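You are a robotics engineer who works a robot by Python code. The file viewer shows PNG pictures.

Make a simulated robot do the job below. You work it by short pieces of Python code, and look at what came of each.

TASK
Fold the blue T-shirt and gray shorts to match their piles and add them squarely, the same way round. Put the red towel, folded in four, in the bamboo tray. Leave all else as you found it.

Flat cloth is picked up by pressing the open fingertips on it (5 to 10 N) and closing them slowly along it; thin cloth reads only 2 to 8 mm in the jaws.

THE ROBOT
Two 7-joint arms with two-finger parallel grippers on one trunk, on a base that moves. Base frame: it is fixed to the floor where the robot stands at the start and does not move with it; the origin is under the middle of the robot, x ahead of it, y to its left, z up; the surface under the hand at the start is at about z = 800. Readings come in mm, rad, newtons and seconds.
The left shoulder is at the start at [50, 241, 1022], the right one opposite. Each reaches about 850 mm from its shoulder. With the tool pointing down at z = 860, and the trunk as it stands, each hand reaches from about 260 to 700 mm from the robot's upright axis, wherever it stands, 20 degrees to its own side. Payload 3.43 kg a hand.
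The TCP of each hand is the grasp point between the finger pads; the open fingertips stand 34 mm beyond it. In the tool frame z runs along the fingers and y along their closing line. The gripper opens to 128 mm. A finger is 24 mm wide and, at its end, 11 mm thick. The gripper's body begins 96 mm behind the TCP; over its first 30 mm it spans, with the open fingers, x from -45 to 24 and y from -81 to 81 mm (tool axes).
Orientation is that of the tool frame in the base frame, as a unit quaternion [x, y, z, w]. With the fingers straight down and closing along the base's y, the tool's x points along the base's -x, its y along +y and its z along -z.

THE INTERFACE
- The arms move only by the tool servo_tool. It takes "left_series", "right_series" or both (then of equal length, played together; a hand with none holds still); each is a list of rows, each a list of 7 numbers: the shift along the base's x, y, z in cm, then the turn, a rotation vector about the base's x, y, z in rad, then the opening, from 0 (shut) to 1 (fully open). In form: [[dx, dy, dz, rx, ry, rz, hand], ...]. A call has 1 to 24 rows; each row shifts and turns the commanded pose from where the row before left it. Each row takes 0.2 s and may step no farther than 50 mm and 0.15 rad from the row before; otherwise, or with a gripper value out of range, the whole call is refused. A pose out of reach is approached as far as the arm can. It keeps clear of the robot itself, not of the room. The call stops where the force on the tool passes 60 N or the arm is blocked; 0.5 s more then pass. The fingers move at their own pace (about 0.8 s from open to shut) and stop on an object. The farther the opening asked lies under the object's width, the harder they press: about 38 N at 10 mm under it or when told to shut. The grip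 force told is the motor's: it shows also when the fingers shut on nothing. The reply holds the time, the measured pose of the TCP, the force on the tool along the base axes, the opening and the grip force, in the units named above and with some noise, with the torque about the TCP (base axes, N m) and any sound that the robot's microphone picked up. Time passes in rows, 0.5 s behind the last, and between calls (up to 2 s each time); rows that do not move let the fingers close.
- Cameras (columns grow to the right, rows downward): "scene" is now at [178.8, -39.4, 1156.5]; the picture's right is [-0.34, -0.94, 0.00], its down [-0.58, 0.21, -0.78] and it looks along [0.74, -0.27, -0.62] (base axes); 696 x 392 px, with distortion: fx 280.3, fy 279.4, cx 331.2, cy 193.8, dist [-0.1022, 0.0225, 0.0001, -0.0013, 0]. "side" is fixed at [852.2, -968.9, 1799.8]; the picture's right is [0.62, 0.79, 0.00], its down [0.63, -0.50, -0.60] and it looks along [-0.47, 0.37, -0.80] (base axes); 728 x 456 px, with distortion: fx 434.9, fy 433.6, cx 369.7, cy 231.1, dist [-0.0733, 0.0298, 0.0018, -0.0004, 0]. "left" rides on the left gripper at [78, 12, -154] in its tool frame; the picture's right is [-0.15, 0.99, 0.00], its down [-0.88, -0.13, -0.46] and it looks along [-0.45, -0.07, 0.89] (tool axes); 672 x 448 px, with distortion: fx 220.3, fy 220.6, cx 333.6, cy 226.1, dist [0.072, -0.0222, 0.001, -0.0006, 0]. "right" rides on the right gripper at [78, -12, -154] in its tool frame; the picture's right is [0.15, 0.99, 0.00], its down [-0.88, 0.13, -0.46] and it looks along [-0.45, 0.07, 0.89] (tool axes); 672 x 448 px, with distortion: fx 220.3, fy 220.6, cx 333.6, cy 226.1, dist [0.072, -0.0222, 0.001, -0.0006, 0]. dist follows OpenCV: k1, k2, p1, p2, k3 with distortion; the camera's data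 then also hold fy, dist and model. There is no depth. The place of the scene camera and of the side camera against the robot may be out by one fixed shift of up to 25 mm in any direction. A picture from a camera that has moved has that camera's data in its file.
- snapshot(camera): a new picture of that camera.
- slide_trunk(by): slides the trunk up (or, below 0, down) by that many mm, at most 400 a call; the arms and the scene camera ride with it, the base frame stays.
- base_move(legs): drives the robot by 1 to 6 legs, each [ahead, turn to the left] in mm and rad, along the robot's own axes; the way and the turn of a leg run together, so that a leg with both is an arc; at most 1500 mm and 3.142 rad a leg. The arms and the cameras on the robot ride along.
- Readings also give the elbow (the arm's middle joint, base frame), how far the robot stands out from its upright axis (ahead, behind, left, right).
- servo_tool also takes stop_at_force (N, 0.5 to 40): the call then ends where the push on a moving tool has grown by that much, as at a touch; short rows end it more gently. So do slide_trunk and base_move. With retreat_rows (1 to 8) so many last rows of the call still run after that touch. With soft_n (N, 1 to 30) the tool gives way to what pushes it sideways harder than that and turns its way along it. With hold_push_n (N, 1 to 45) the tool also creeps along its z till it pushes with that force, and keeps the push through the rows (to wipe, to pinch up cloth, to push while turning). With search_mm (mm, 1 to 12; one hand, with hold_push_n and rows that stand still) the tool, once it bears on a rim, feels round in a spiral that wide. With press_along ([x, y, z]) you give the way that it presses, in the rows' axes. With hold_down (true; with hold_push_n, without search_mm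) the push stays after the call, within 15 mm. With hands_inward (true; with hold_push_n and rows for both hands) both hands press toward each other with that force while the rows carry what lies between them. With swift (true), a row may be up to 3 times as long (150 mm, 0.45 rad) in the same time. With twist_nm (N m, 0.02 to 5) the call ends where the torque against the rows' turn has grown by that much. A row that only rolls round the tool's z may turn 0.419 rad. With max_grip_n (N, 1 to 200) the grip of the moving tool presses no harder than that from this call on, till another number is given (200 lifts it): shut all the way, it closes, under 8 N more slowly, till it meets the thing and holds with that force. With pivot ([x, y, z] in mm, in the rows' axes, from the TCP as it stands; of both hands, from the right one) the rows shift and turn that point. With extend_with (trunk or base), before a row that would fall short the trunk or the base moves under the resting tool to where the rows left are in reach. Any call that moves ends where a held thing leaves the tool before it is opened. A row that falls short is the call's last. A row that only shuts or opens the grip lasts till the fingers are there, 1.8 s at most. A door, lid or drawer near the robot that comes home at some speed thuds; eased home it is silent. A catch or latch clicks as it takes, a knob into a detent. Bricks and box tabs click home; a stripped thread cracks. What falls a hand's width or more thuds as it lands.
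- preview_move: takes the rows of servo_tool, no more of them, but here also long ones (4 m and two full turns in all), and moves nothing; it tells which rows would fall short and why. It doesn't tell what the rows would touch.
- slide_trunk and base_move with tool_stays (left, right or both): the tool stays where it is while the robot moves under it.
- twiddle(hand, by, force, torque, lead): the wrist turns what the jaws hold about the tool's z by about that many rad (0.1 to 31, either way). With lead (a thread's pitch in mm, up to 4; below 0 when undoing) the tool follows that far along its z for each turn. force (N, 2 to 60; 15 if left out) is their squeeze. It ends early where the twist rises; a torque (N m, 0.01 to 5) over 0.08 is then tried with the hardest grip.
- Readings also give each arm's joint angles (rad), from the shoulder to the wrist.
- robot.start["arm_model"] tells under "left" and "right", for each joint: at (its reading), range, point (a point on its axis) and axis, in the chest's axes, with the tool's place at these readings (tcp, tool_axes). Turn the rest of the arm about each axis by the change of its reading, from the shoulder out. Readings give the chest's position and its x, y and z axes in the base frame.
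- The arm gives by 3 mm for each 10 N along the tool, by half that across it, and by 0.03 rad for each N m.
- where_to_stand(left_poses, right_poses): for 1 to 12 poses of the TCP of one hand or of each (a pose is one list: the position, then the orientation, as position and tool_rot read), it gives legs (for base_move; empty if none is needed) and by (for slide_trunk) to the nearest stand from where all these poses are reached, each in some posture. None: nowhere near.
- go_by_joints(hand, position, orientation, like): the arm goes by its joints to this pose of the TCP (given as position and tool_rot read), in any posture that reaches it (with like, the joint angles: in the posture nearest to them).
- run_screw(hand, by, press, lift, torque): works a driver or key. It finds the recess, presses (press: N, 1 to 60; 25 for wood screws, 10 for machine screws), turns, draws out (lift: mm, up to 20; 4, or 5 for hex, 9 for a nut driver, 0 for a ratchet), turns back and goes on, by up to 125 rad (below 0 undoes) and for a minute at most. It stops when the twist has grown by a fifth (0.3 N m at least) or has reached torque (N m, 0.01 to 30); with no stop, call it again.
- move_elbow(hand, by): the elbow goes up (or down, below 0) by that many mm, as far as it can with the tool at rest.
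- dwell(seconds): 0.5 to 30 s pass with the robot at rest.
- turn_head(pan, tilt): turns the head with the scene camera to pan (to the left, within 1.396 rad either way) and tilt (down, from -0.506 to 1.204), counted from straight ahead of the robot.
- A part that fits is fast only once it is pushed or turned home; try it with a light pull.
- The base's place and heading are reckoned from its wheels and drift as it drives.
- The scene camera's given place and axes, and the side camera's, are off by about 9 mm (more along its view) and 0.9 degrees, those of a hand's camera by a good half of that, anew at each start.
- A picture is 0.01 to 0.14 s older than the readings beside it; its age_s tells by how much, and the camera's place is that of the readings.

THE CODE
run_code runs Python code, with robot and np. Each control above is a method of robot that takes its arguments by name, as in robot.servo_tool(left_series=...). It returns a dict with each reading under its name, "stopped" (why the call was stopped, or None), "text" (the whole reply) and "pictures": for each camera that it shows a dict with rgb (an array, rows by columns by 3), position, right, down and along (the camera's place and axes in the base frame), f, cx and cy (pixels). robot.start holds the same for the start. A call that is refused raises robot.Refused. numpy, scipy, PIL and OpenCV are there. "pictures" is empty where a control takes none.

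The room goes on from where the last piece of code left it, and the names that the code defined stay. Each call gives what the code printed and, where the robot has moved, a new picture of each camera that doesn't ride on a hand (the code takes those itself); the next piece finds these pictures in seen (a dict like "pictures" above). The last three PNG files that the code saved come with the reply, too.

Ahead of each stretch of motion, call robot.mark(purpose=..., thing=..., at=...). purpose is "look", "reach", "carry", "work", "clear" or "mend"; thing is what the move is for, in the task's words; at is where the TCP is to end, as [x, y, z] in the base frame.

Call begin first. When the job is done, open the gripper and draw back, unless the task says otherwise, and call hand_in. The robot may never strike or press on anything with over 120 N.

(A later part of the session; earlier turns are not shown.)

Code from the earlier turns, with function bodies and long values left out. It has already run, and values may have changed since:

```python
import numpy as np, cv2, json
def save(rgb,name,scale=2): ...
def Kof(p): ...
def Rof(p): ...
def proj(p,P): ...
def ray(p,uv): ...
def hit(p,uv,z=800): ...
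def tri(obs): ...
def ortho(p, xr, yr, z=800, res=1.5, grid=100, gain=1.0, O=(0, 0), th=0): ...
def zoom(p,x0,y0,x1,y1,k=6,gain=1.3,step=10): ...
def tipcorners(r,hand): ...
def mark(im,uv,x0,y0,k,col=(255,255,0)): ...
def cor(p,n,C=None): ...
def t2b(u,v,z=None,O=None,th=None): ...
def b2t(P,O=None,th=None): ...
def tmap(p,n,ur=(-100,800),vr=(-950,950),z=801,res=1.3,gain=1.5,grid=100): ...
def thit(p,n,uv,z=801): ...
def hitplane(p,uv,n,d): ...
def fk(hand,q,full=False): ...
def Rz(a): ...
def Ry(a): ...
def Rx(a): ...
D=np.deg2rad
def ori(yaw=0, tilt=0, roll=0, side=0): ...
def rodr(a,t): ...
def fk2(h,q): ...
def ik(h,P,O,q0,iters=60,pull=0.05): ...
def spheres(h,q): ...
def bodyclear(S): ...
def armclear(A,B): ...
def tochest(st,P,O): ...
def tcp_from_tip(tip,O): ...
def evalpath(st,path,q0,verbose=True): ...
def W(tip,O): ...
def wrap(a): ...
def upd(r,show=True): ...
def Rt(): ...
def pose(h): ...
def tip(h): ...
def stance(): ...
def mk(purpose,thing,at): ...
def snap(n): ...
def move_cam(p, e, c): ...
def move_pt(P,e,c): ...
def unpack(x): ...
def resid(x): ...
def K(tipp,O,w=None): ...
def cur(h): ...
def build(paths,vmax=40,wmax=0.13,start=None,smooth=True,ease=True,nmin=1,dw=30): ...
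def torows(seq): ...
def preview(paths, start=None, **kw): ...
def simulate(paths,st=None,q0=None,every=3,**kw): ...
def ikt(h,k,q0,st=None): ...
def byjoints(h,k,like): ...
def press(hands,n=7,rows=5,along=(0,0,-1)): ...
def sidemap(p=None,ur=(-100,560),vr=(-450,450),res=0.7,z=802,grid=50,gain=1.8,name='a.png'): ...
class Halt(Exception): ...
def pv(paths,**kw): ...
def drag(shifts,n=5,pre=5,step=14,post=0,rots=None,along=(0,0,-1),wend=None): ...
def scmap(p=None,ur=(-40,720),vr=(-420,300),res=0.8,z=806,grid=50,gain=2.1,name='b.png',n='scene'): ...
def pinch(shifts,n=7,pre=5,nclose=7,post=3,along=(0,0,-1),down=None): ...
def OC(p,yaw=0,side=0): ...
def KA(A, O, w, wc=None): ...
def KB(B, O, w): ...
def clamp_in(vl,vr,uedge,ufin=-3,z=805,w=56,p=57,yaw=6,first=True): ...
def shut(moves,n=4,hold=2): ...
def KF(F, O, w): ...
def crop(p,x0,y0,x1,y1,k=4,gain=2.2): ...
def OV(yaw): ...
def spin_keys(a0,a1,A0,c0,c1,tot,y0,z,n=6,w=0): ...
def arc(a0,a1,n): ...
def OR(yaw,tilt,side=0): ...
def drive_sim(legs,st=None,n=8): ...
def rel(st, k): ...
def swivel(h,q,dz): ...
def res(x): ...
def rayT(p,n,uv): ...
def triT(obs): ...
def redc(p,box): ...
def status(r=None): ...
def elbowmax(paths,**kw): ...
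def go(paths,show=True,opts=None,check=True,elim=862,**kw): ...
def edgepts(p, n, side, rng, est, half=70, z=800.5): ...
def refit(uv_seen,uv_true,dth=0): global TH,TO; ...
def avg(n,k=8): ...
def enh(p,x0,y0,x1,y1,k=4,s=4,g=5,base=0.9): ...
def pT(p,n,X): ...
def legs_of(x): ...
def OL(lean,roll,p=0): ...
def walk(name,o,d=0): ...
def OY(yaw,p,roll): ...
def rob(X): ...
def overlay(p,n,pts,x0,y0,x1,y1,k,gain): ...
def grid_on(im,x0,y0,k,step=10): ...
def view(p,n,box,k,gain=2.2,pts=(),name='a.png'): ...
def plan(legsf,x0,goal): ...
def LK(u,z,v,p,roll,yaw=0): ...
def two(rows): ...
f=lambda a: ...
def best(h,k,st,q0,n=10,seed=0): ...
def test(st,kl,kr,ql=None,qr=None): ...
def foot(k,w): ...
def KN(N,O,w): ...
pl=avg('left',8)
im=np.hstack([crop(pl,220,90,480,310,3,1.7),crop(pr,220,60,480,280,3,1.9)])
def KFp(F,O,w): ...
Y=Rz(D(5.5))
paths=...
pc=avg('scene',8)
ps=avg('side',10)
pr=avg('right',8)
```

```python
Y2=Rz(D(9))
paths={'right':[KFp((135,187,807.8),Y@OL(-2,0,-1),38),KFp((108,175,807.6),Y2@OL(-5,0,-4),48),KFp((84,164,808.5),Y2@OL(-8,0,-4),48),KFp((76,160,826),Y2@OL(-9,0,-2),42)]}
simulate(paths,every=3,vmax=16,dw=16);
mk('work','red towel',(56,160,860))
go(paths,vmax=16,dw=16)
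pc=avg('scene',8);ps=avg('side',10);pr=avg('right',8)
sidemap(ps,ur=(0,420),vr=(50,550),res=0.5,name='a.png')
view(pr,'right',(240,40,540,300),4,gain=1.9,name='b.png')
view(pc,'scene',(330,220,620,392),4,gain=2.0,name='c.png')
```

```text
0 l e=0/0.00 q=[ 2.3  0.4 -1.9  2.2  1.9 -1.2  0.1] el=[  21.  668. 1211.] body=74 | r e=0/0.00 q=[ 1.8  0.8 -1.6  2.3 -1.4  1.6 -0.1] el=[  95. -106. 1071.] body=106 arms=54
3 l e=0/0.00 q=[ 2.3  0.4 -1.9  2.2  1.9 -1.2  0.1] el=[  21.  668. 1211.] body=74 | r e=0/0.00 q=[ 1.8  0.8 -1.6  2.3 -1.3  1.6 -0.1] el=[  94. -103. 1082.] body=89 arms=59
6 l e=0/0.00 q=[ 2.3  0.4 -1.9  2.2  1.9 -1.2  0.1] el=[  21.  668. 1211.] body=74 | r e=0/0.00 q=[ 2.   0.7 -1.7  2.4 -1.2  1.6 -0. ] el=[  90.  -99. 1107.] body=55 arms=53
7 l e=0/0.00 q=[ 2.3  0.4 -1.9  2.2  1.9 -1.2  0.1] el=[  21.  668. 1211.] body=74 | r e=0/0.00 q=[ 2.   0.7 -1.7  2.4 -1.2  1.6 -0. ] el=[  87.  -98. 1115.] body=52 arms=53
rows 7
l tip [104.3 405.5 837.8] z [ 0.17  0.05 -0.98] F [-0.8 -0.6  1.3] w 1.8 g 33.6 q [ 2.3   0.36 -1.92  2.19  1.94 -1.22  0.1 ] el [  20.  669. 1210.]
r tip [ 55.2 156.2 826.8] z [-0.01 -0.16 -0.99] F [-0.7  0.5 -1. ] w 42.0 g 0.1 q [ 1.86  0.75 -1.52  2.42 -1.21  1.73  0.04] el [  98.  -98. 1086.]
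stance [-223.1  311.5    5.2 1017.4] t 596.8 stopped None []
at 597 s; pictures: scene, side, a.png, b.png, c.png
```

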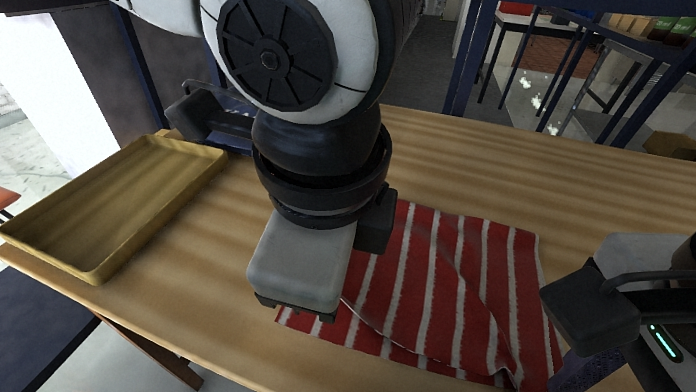

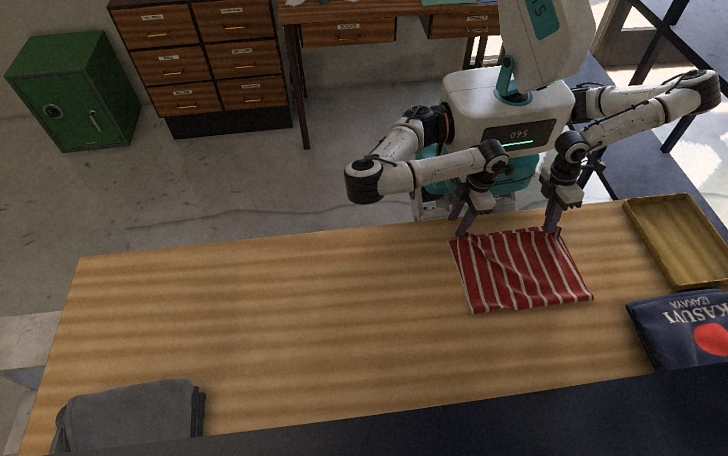

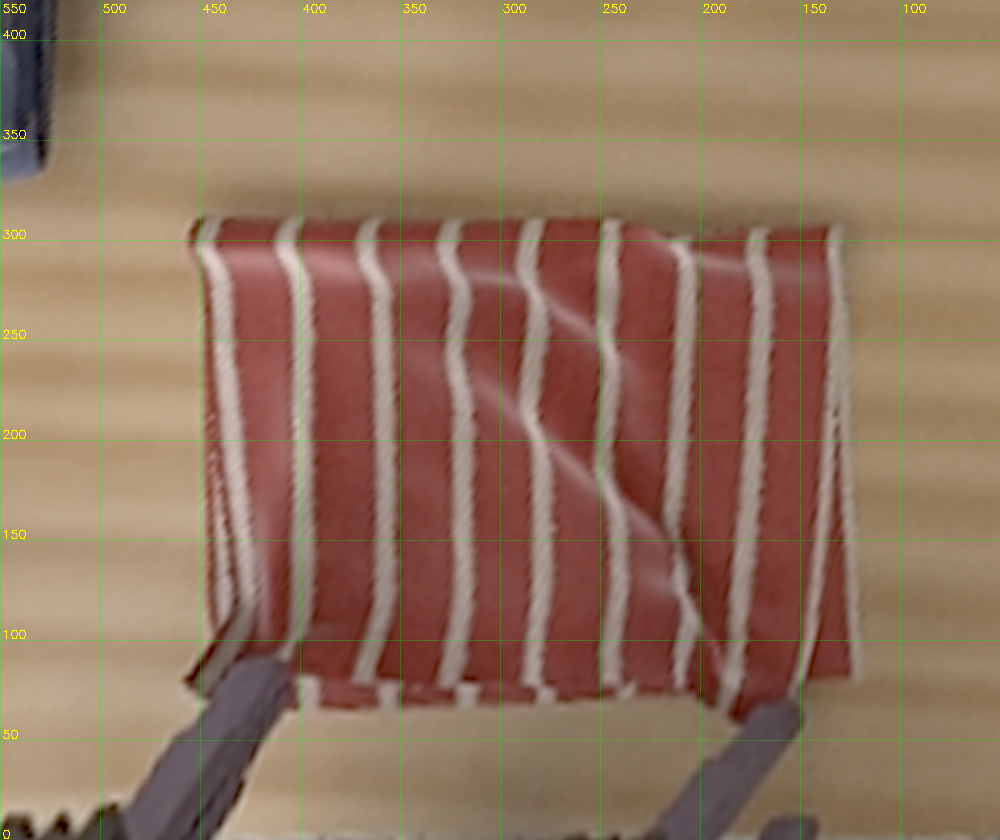

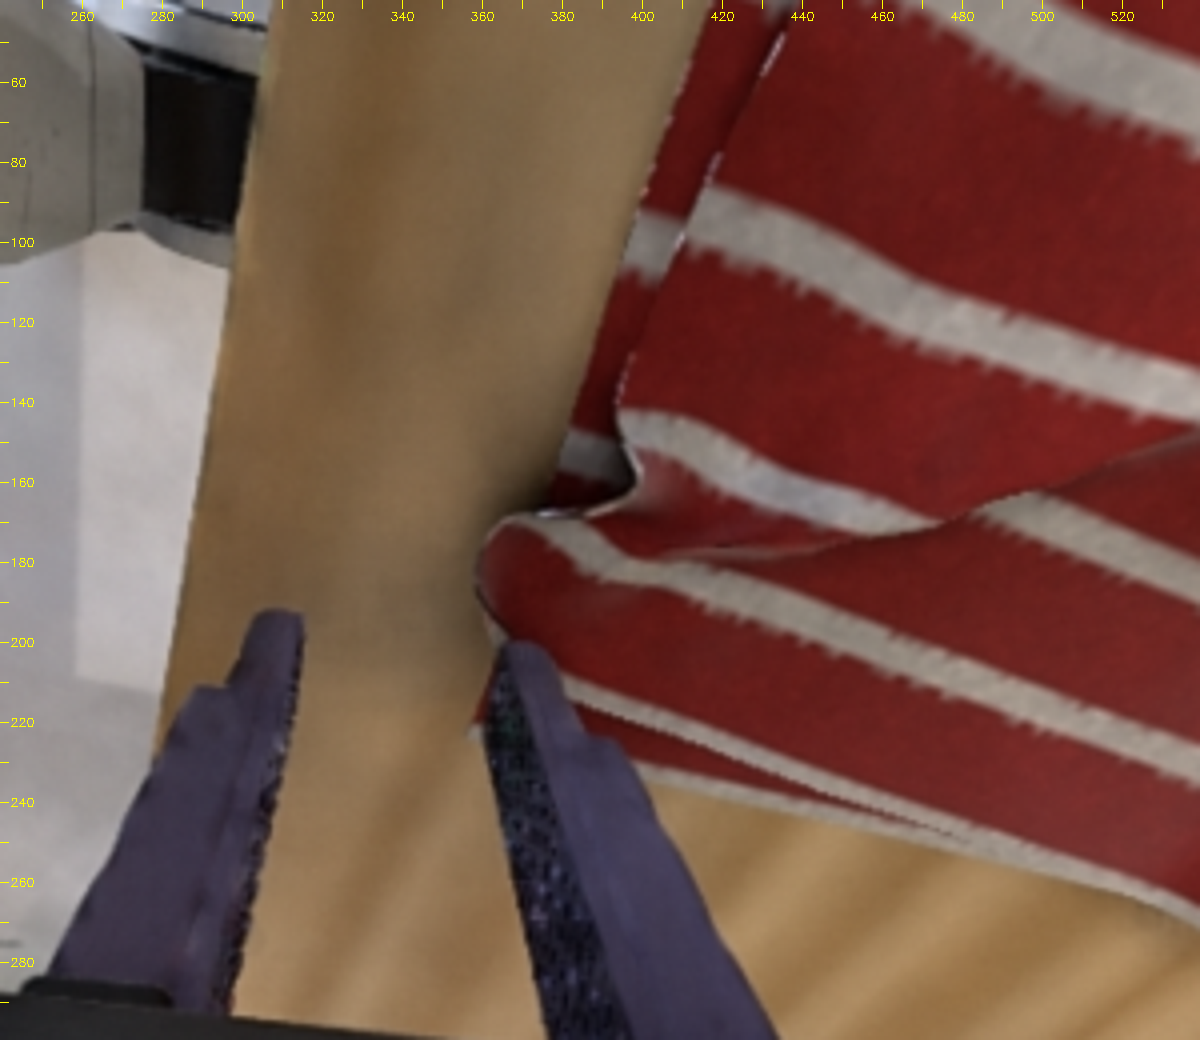

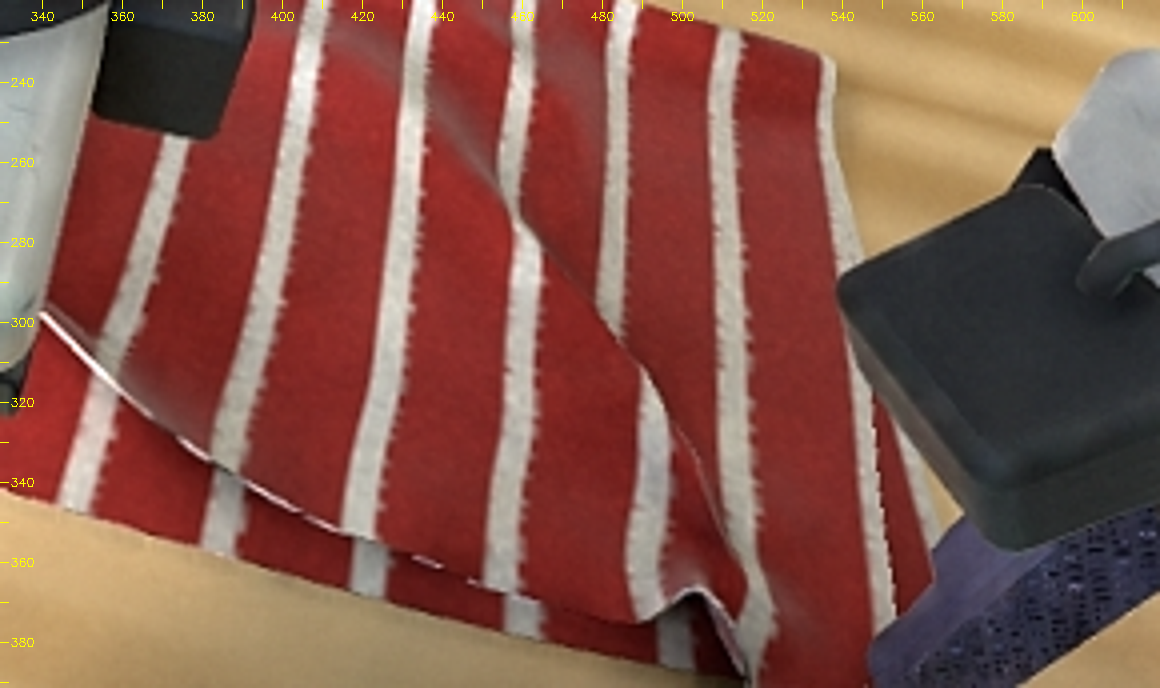

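```python
pr=avg('right',16);ps=avg('side',16)
save(tmap(pr,'right',(20,160),(90,260),z=803,res=0.17,gain=2.2,grid=10),'a.png',1)
view(ps,'side',(442,222,502,267),16,gain=1.9,name='b.png')
```

```text
at 597 s; pictures: a.png, b.png
```

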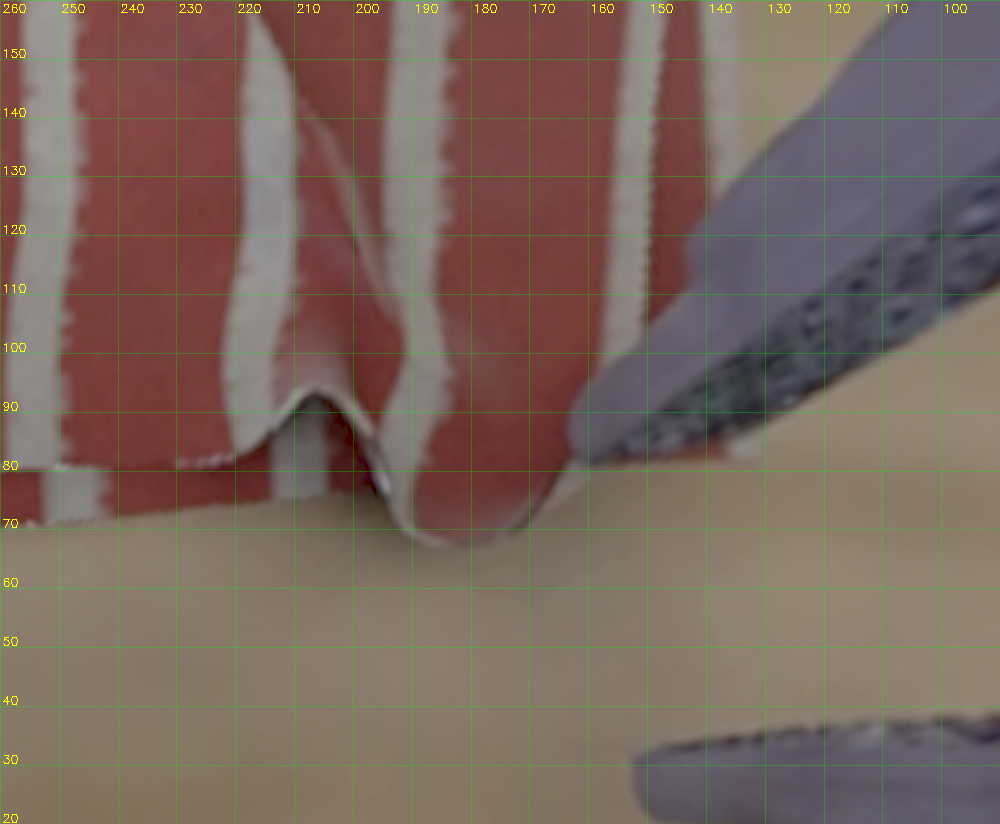

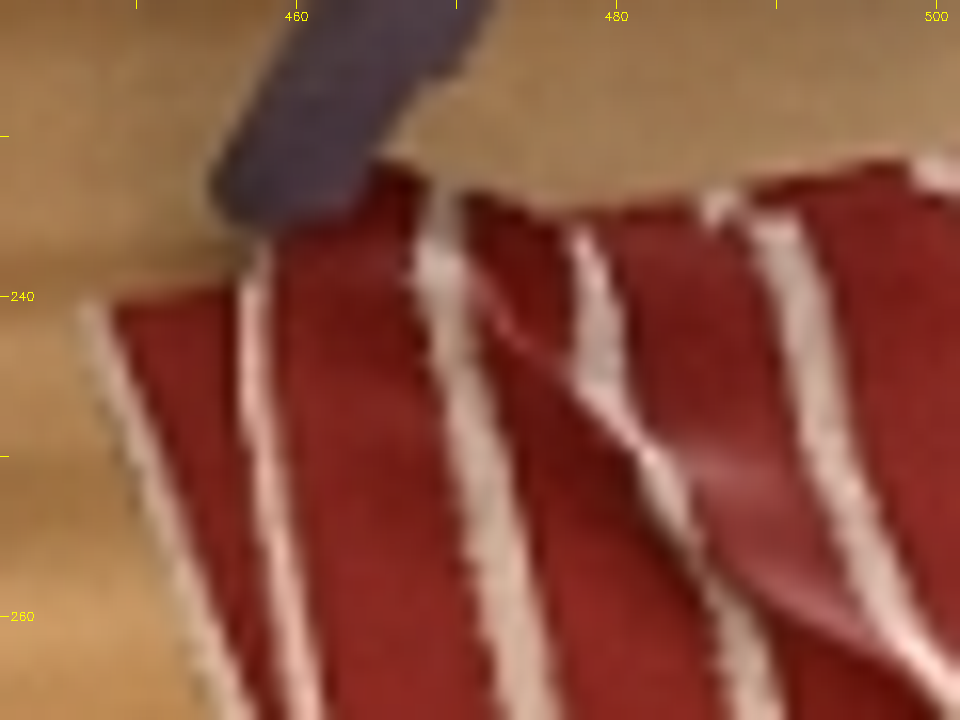

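```python
Y=Rz(D(2))
paths={'right':[KFp((90,170,826),Y@OL(-6,0,-2),42),KFp((90,173,805.0),Y@OL(-3,0,-1),40)]}
mk('mend','red towel',(88,173,838))
go(paths,vmax=14)
pr=avg('right',8);view(pr,'right',(280,140,420,270),7,gain=2.0,name='a.png')
```

```text
rows 4
l tip [104.3 405.6 837.7] z [ 0.17  0.05 -0.98] F [-1.5 -0.5  0.3] w 1.8 g 33.5 q [ 2.3   0.36 -1.92  2.19  1.94 -1.22  0.1 ] el [  20.  669. 1210.]
r tip [ 69.7 172.5 805.2] z [-0.02 -0.05 -1.  ] F [-0.2  1.7  1.6] w 42.0 g 0.0 q [ 1.8   0.81 -1.56  2.41 -1.31  1.62  0.08] el [  90. -114. 1070.]
stance [-223.1  311.5    5.2 1017.9] t 598.1 stopped None []
at 598 s; pictures: scene, side, a.png
```

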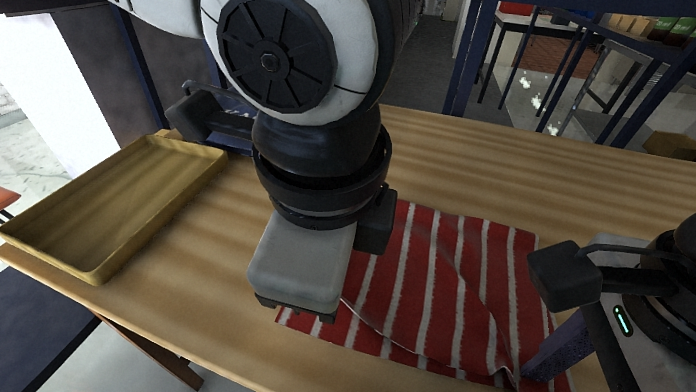

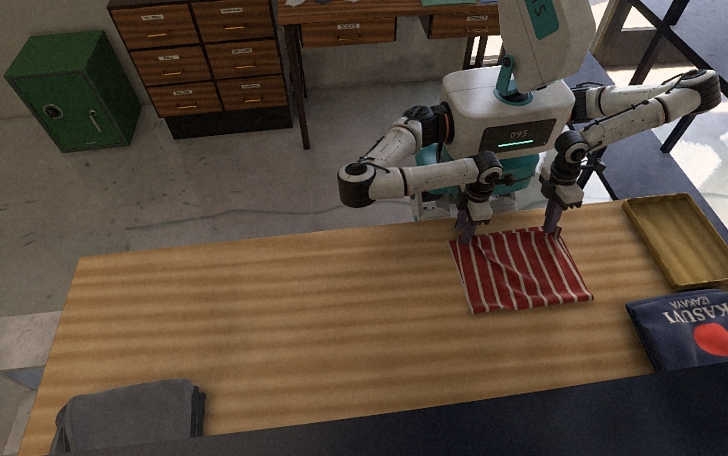

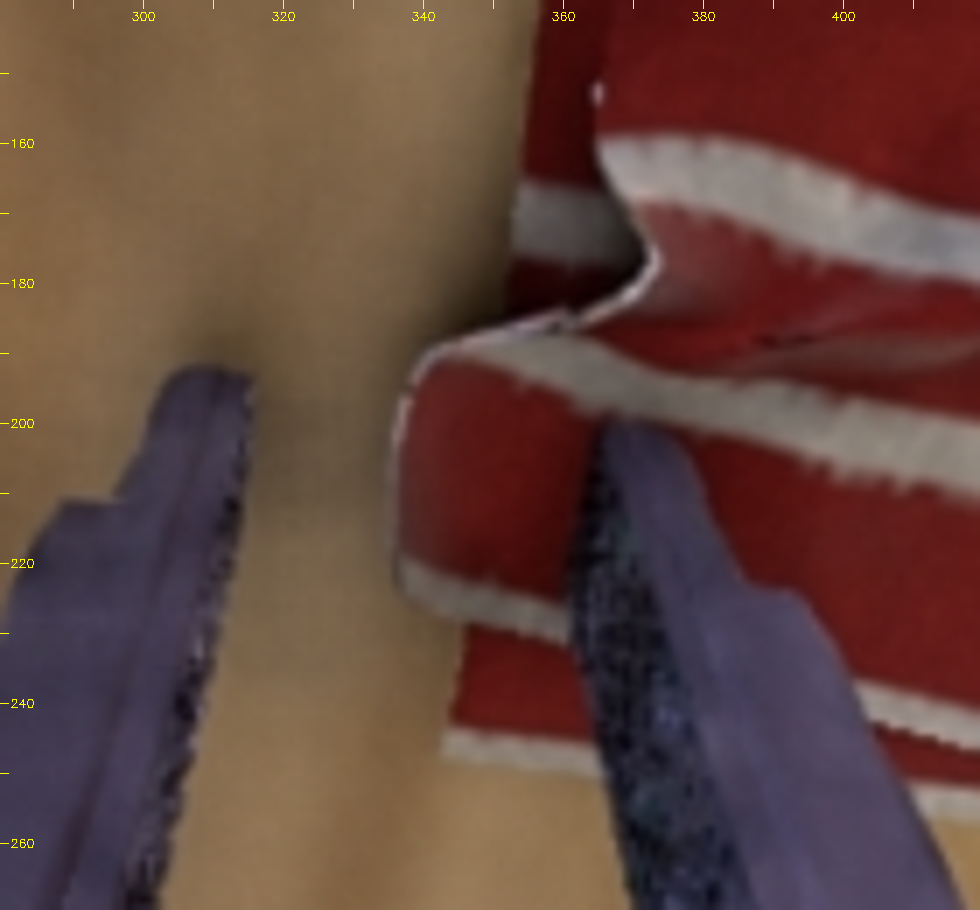

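```python
shut({'right':(19,0.7,-0.3)},n=5,hold=3)
pr=avg('right',8);view(pr,'right',(280,140,420,270),7,gain=2.0,name='a.png')
```

```text
l tip [104.3 405.4 837.8] z [ 0.17  0.05 -0.98] F [-1.3 -0.3  0.3] w 1.8 g 33.9 q [ 2.3   0.36 -1.92  2.19  1.94 -1.22  0.1 ] el [  20.  669. 1210.]
r tip [ 88.6 172.6 805.3] z [-0.02 -0.05 -1.  ] F [-2.8  1.5  0.8] w 1.8 g 38.1 q [ 1.79  0.81 -1.57  2.34 -1.33  1.64  0.02] el [  90. -113. 1067.]
stance [-223.1  311.5    5.2 1017.8] t 599.8 stopped None []
at 600 s; pictures: scene, side, a.png
```

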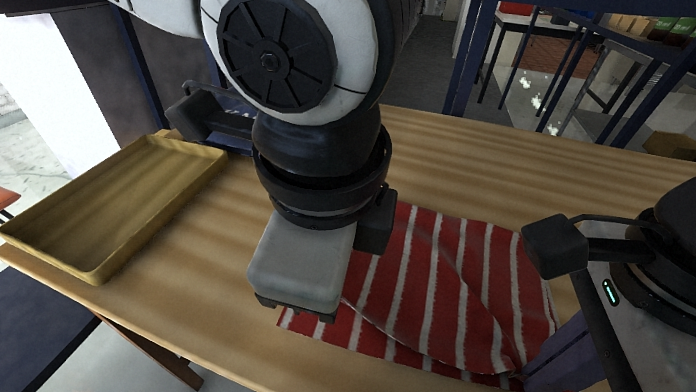

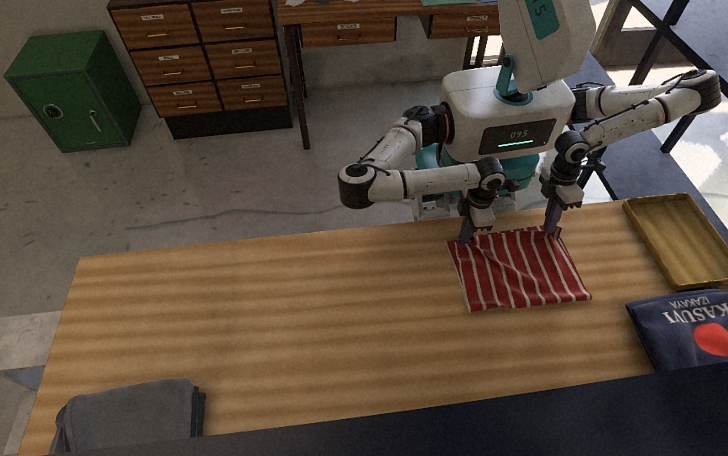

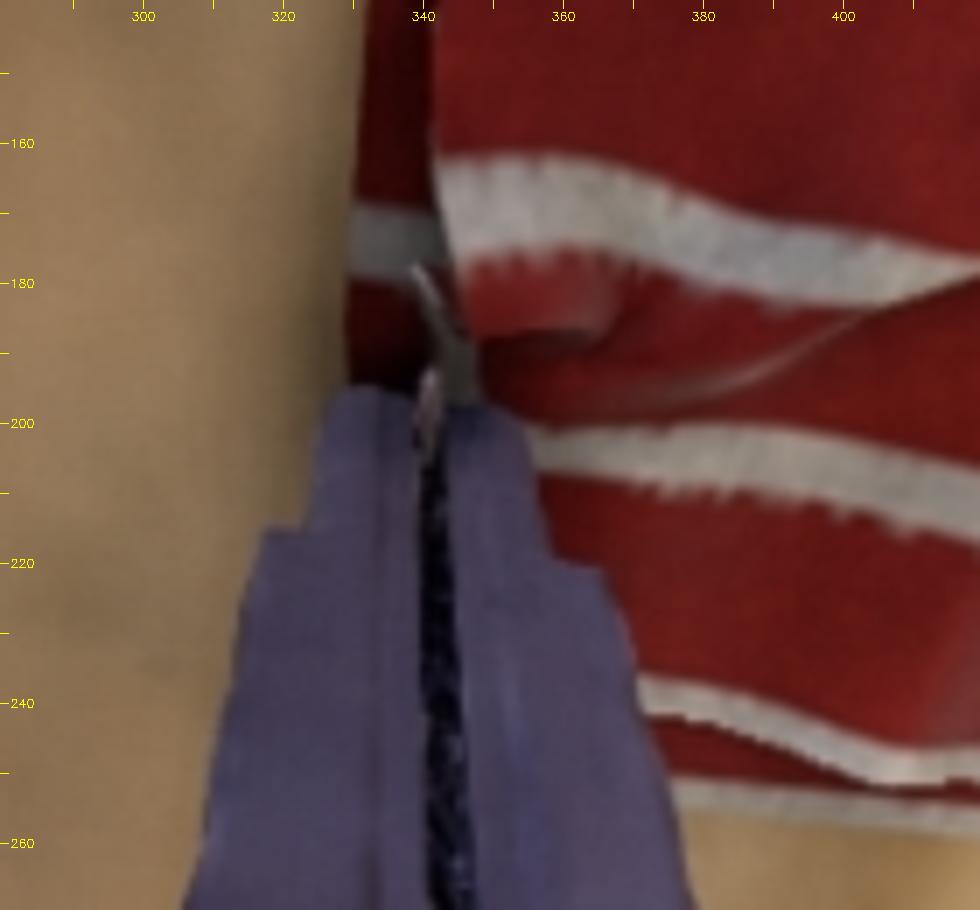

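```python
Y=Rz(D(2))
keys=[(130,880,10,0,248),(225,960,14,3,258),(322,1003,18,4,260),(230,958,14,8,260),(140,886,10,14,260),(103,845,10,18,260)]
paths={'left':[],'right':[]}
for u,z,p_,du,dv in keys:
    vL=409+(u-90)*0.045
    paths['left'].append(K((u+(8 if dv<250 else 0),vL,z+(8 if dv<250 else 0)),Y@OL(2,0,p_),0));paths['right'].append(K((u+du,vL-dv,z-(8 if dv<250 else 0)),Y@OL(-2,0,p_-(6 if u<150 else 0)),0))
mk('mend','red towel',(110,280,880))
go(paths,vmax=34)
pc=avg('scene',8);ps=avg('side',10);pl=avg('left',8);pr=avg('right',8)
sidemap(ps,ur=(0,420),vr=(50,550),res=0.5,name='a.png')
im=np.hstack([tmap(pl,'left',(20,220),(300,500),z=802,res=0.3,gain=1.7,grid=20),tmap(pr,'right',(20,220),(90,290),z=802,res=0.3,gain=2.0,grid=20)]);save(im,'b.png',1)
view(pc,'scene',(250,180,620,392),3,gain=2.0,name='c.png')
```

```text
rows 19
l tip [103.8 409.3 845. ] z [ 0.17  0.04 -0.98] F [ 0.2 -0.3  1.3] w 1.8 g 34.2 q [ 2.3   0.4  -1.9   2.2   1.95 -1.24  0.02] el [  17.  680. 1208.]
r tip [120.9 150.  844.1] z [ 0.08 -0.03 -1.  ] F [-0.5 -0.3  0.8] w 1.8 g 38.4 q [ 1.91  0.92 -1.56  2.32 -1.31  1.66 -0.1 ] el [  63. -139. 1087.]
stance [-223.1  311.5    5.2 1018.3] t 604.2 stopped None []
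at 604 s; pictures: scene, side, a.png, b.png, c.png
```

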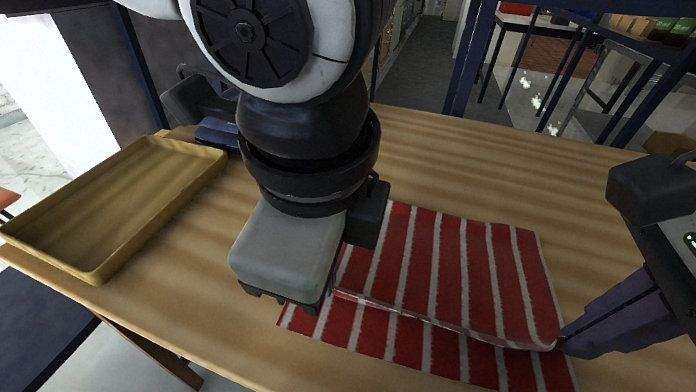

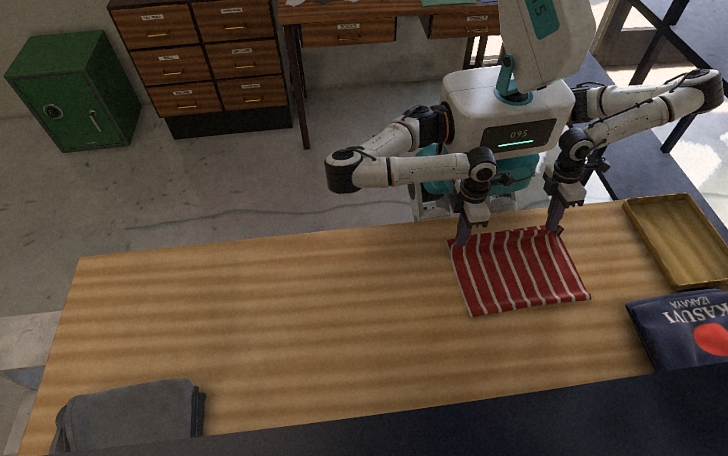

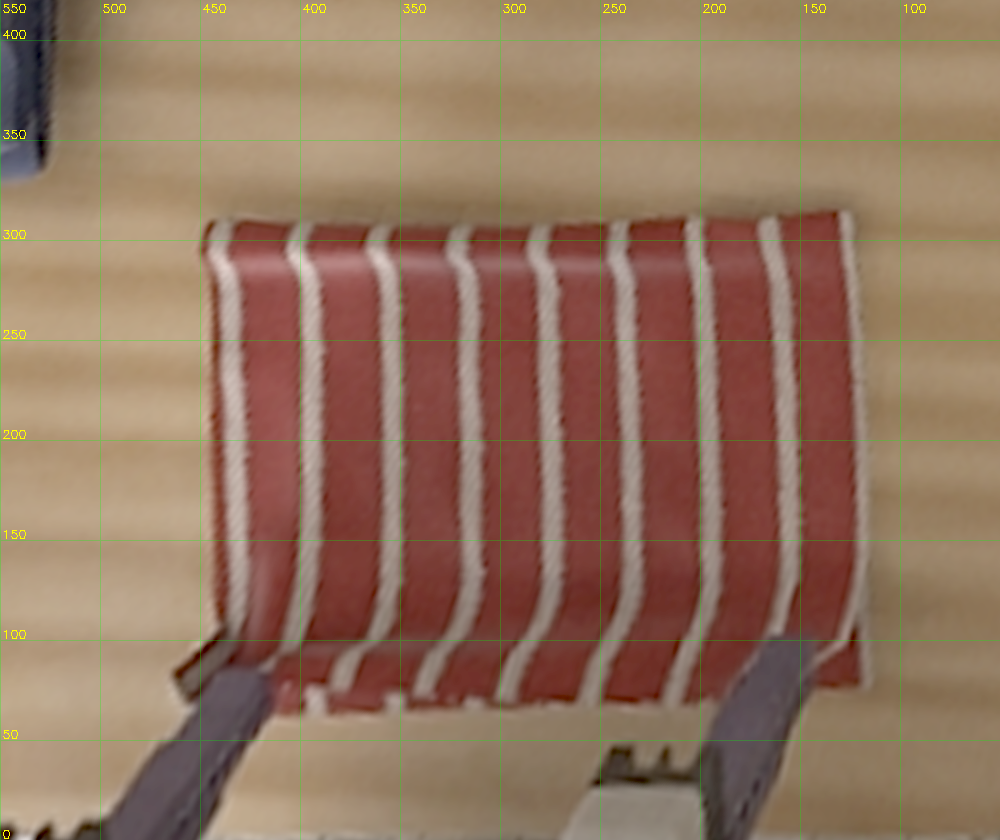

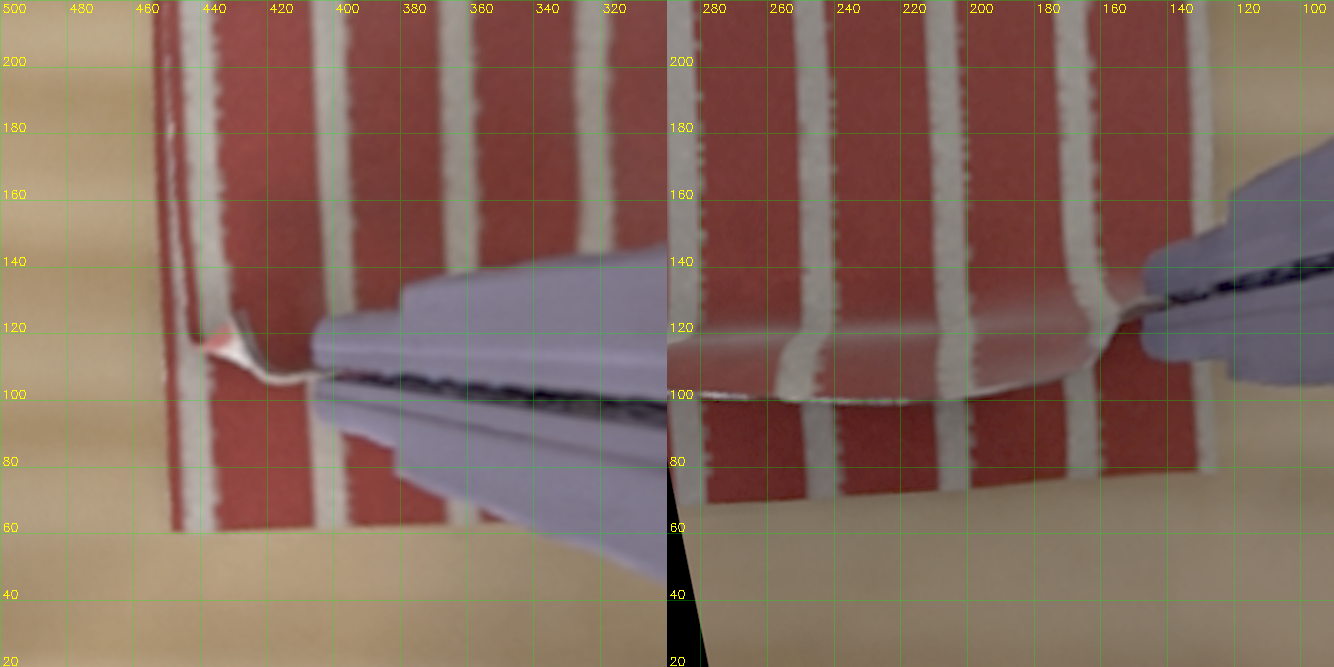

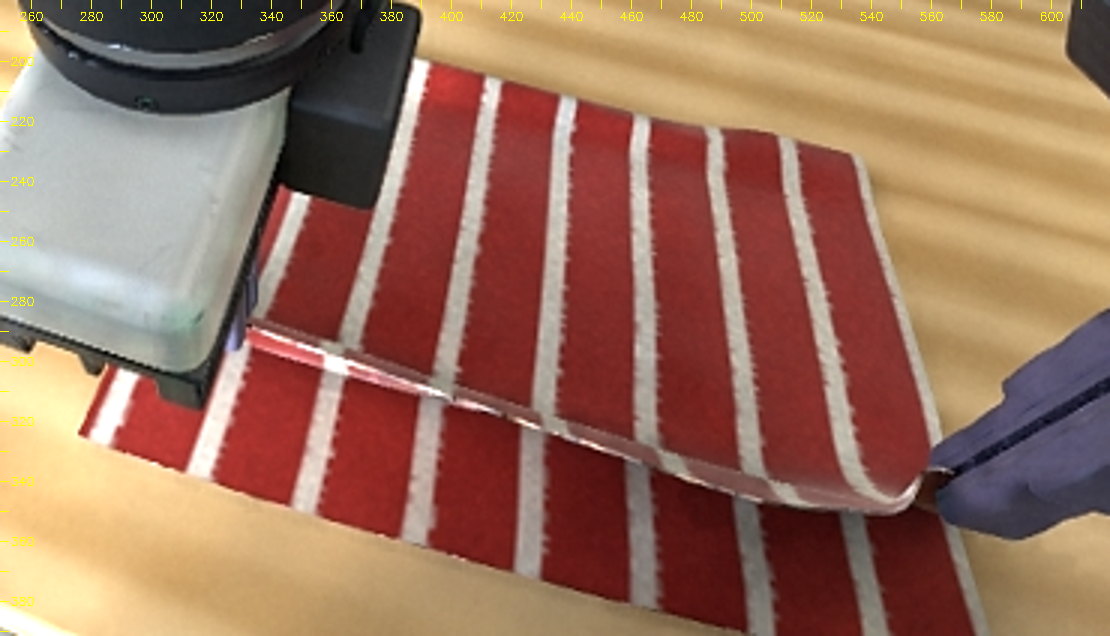

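```python
Y=Rz(D(2))
paths={'left':[KFp((88,411,824),Y@OL(2,0,8),0),KFp((77,412,808),Y@OL(2,0,5),0)],
       'right':[KFp((108,148,824),Y@OL(-2,0,5),0),KFp((99,148,808),Y@OL(-2,0,5),0)]}
simulate(paths,every=9,vmax=18)
mk('work','red towel',(88,280,842))
go(paths,vmax=18,show=False)
paths={'left':[KFp((77,412,808.5),Y@OL(2,0,2),26),KFp((68,413,809),Y@OL(2,0,0),32),KFp((64,413,840),Y@OL(2,0,2),34)],
       'right':[KFp((99,148,808.5),Y@OL(-2,0,2),30),KFp((86,147,809),Y@OL(-2,0,0),36),KFp((82,147,840),Y@OL(-3,0,0),38)]}
mk('clear','red towel',(60,280,874))
go(paths,vmax=16,dw=16)
pc=avg('scene',8);ps=avg('side',10);pl=avg('left',8);pr=avg('right',8)
sidemap(ps,ur=(0,420),vr=(50,550),res=0.5,name='a.png')
im=np.hstack([tmap(pl,'left',(20,220),(300,500),z=803,res=0.3,gain=1.7,grid=20),tmap(pr,'right',(20,220),(90,290),z=803,res=0.3,gain=2.0,grid=20)]);save(im,'b.png',1)
```

```text
0 l e=0/0.00 q=[ 2.3  0.4 -1.9  2.2  1.9 -1.3  0. ] el=[  22.  683. 1200.] body=73 | r e=0/0.00 q=[ 1.9  0.9 -1.6  2.3 -1.3  1.7 -0.1] el=[  61. -139. 1090.] body=107 arms=96
4 l e=0/0.00 q=[ 2.1  0.4 -1.8  2.3  1.9 -1.3  0.1] el=[  47.  691. 1158.] body=69 | r e=0/0.00 q=[ 1.9  0.9 -1.7  2.4 -1.4  1.6 -0. ] el=[  59. -143. 1082.] body=86 arms=103
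rows 6
l tip [ 46.8 413.4 839.4] z [ 0.03  0.03 -1.  ] F [-0.9 -0.4 -0.9] w 32.9 g 0.0 q [ 2.28  0.43 -1.85  2.27  2.08 -1.26  0.04] el [  17.  688. 1201.]
r tip [ 62.5 145.8 838.7] z [ 0.   -0.05 -1.  ] F [-1.2  0.8 -0.7] w 37.1 g 0.0 q [ 1.93  0.92 -1.54  2.44 -1.18  1.66  0.02] el [  60. -140. 1090.]
stance [-223.8  312.5    5.3 1017.6] t 607.1 stopped None []
at 607 s; pictures: scene, side, a.png, b.png
```

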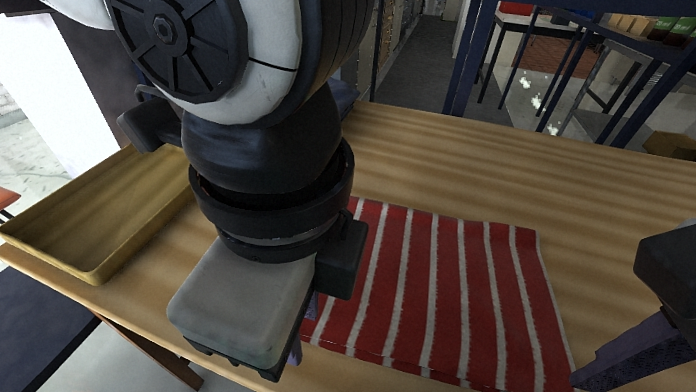

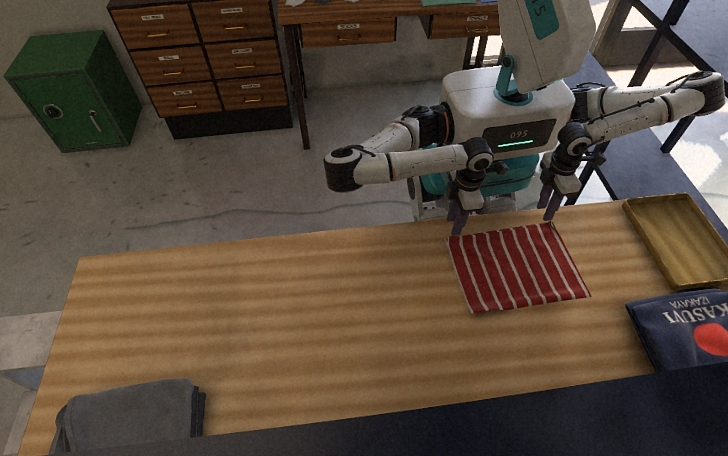

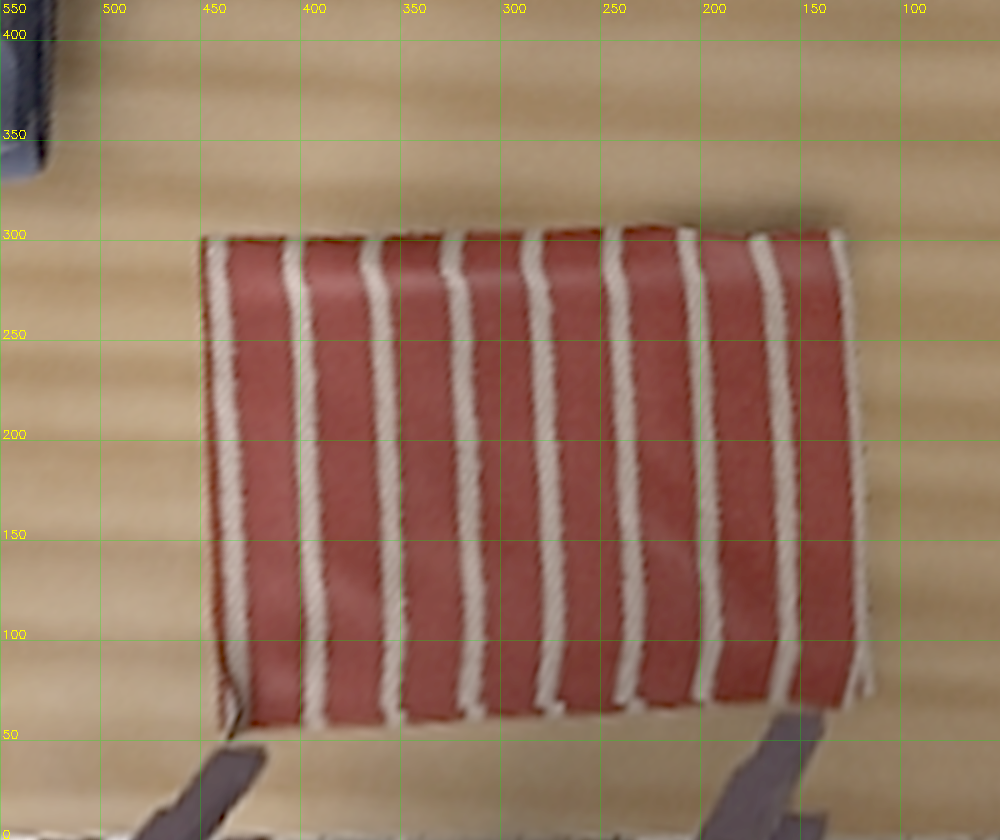

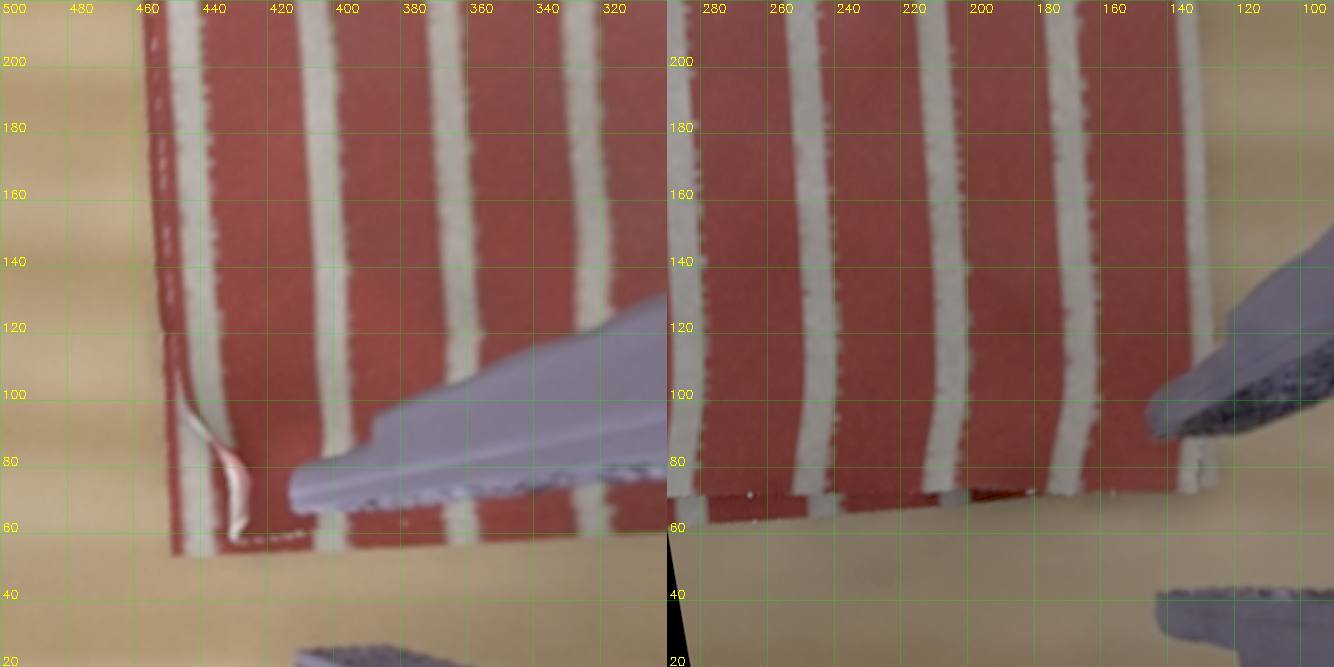

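```python
print(OR(0,10,3).round(2))
qL=np.array([1.8,0.0,-1.7,1.7,1.6,-1.4,-1.3]);qR=np.array([1.6,0.6,-1.7,1.6,-1.7,1.4,1.1])
for hd in(5.3,-3):
    st=(-224,312,hd,1018)
    for v_ in(138,432):
        print('heading',hd,'v',v_)
        for pn,pf in((0,10),(0,25),(-10,15)):
            print('  L near',pn,pf,end=' ');test(st,K((88,v_,803),OR(3,pn,0)),K((290,v_+10,803),OR(3,pf,0)),qL,qR)
            print('  R near',pn,pf,end=' ');test(st,K((290,v_+10,803),OR(3,pf,0)),K((88,v_,803),OR(3,pn,0)),qL,qR)
```

```text
[[ 0.98  0.    0.17]
 [-0.01 -1.    0.05]
 [ 0.17 -0.05 -0.98]]
heading 5.3 v 138
  L near 0 10 (-224, 312, 5.3, 1018) L none | R q=[ 1.8  0.8 -1.7  1.8 -1.6  1.5  1.1] el=[  90. -113. 1065.] body=187 arms None
  R near 0 10 (-224, 312, 5.3, 1018) L none | R q=[ 1.9  1.  -1.7  2.4 -1.3  1.6  1.4] el=[  43. -159. 1070.] body=110 arms None
  L near 0 25 (-224, 312, 5.3, 1018) L none | R q=[ 1.7  0.9 -1.7  2.1 -1.9  1.4  1.3] el=[  69. -139. 1050.] body=198 arms None
  R near 0 25 (-224, 312, 5.3, 1018) L none | R q=[ 1.9  1.  -1.7  2.4 -1.3  1.6  1.4] el=[  43. -159. 1070.] body=110 arms None
  L near -10 15 (-224, 312, 5.3, 1018) L none | R q=[ 1.8  0.9 -1.7  1.9 -1.7  1.5  1.1] el=[  82. -123. 1060.] body=191 arms None
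  R near -10 15 (-224, 312, 5.3, 1018) L none | R q=[ 1.9  1.  -1.7  2.3 -1.2  1.6  1.3] el=[  55. -149. 1070.] body=137 arms None
heading 5.3 v 432
  L near 0 10 (-224, 312, 5.3, 1018) L q=[ 1.9  0.6 -1.7  2.2  1.8 -1.5 -1.6] el=[  50.  730. 1093.] body=128 | R q=[ 1.8 -0.1 -1.7  1.1 -1.5  1.5  1.3] el=[ 142.  156. 1077.] body=77 arms 18
  R near 0 10 (-224, 312, 5.3, 1018) L q=[ 1.8  0.4 -1.7  1.6  1.6 -1.5 -2. ] el=[  79.  691. 1071.] body=145 | R q=[ 1.9 -0.  -1.7  1.7 -1.3  1.4  1.7] el=[ 137.  138. 1115.] body=80 arms 18
  L near 0 25 (-224, 312, 5.3, 1018) L q=[ 1.9  0.6 -1.7  2.2  1.8 -1.5 -1.6] el=[  50.  730. 1093.] body=128 | R q=[ 1.8 -0.1 -1.7  1.4 -1.7  1.4  1.5] el=[ 144.  140. 1087.] body=84 arms -40
  R near 0 25 (-224, 312, 5.3, 1018) L q=[ 1.8  0.5 -1.7  1.9  1.3 -1.4 -1.8] el=[  66.  715. 1072.] body=155 | R q=[ 1.9 -0.  -1.7  1.7 -1.3  1.4  1.7] el=[ 137.  138. 1115.] body=80 arms -40
  L near -10 15 (-224, 312, 5.3, 1018) L q=[ 1.8  0.5 -1.6  2.   1.9 -1.6 -1.7] el=[  58.  725. 1078.] body=157 | R q=[ 1.8 -0.1 -1.7  1.2 -1.6  1.4  1.4] el=[ 144.  148. 1081.] body=81 arms -19
  R near -10 15 (-224, 312, 5.3, 1018) L q=[ 1.8  0.5 -1.7  1.7  1.5 -1.4 -1.9] el=[  73.  701. 1072.] body=149 | R q=[ 1.8 -0.  -1.7  1.6 -1.1  1.5  1.6] el=[ 143.  135. 1097.] body=84 arms -19
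heading -3 v 138
  L near 0 10 (-224, 312, -3, 1018) L q=[ 1.8 -0.3 -1.6  1.4  1.8 -1.5 -1.3] el=[ 120.  437. 1086.] body=55 | R q=[ 1.8  0.6 -1.7  1.7 -1.5  1.4  1. ] el=[  69.  -99. 1073.] body=164 arms 18
  R near 0 10 (-224, 312, -3, 1018) L q=[ 1.7 -0.3 -1.6  0.8  1.5 -1.6 -1.9] el=[ 117.  418. 1056.] body=50 | R q=[ 1.9  0.8 -1.7  2.3 -1.3  1.5  1.4] el=[  19. -154. 1085.] body=126 arms 18
  L near 0 25 (-224, 312, -3, 1018) L q=[ 1.8 -0.3 -1.6  1.4  1.8 -1.5 -1.3] el=[ 120.  437. 1086.] body=55 | R q=[ 1.7  0.7 -1.7  2.  -1.9  1.4  1.2] el=[  49. -130. 1059.] body=177 arms -40
  R near 0 25 (-224, 312, -3, 1018) L q=[ 1.7 -0.3 -1.7  1.2  1.3 -1.5 -1.6] el=[ 124.  438. 1065.] body=58 | R q=[ 1.9  0.8 -1.7  2.3 -1.3  1.5  1.4] el=[  19. -154. 1085.] body=126 arms -40
  L near -10 15 (-224, 312, -3, 1018) L q=[ 1.7 -0.2 -1.6  1.3  1.9 -1.6 -1.5] el=[ 126.  441. 1064.] body=60 | R q=[ 1.8  0.6 -1.7  1.8 -1.6  1.4  1. ] el=[  62. -111. 1069.] body=169 arms -19
  R near -10 15 (-224, 312, -3, 1018) L q=[ 1.7 -0.3 -1.6  1.   1.5 -1.5 -1.8] el=[ 121.  428. 1060.] body=54 | R q=[ 1.9  0.8 -1.7  2.1 -1.2  1.6  1.2] el=[  32. -142. 1086.] body=153 arms -19
heading -3 v 432
  L near 0 10 (-224, 312, -3, 1018) L q=[ 1.9  0.7 -1.7  2.3  1.8 -1.5 -1.5] el=[  80.  732. 1088.] body=120 | R q=[ 1.7 -0.3 -1.7  0.9 -1.5  1.5  1.1] el=[ 101.  174. 1066.] body=47 arms 18
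  R near 0 10 (-224, 312, -3, 1018) L q=[ 1.8  0.6 -1.7  1.7  1.6 -1.5 -1.9] el=[ 103.  705. 1070.] body=170 | R q=[ 1.9 -0.2 -1.7  1.6 -1.2  1.4  1.6] el=[ 102.  134. 1112.] body=60 arms 18
  L near 0 25 (-224, 312, -3, 1018) L q=[ 1.9  0.7 -1.7  2.3  1.8 -1.5 -1.5] el=[  80.  732. 1088.] body=120 | R q=[ 1.8 -0.2 -1.7  1.3 -1.8  1.4  1.4] el=[ 109.  144. 1077.] body=60 arms -40
  R near 0 25 (-224, 312, -3, 1018) L q=[ 1.8  0.7 -1.7  2.   1.3 -1.4 -1.7] el=[  91.  724. 1069.] body=177 | R q=[ 1.9 -0.2 -1.7  1.6 -1.2  1.4  1.6] el=[ 102.  134. 1112.] body=60 arms -40
  L near -10 15 (-224, 312, -3, 1018) L q=[ 1.8  0.7 -1.6  2.2  1.9 -1.6 -1.6] el=[  85.  731. 1072.] body=147 | R q=[ 1.8 -0.3 -1.7  1.  -1.6  1.4  1.2] el=[ 105.  161. 1071.] body=53 arms -19
  R near -10 15 (-224, 312, -3, 1018) L q=[ 1.8  0.7 -1.7  1.8  1.5 -1.5 -1.9] el=[  98.  713. 1071.] body=173 | R q=[ 1.8 -0.2 -1.7  1.4 -1.1  1.5  1.5] el=[ 107.  136. 1095.] body=61 arms -19
at 607 s; pictures: none, as the robot has not moved
```

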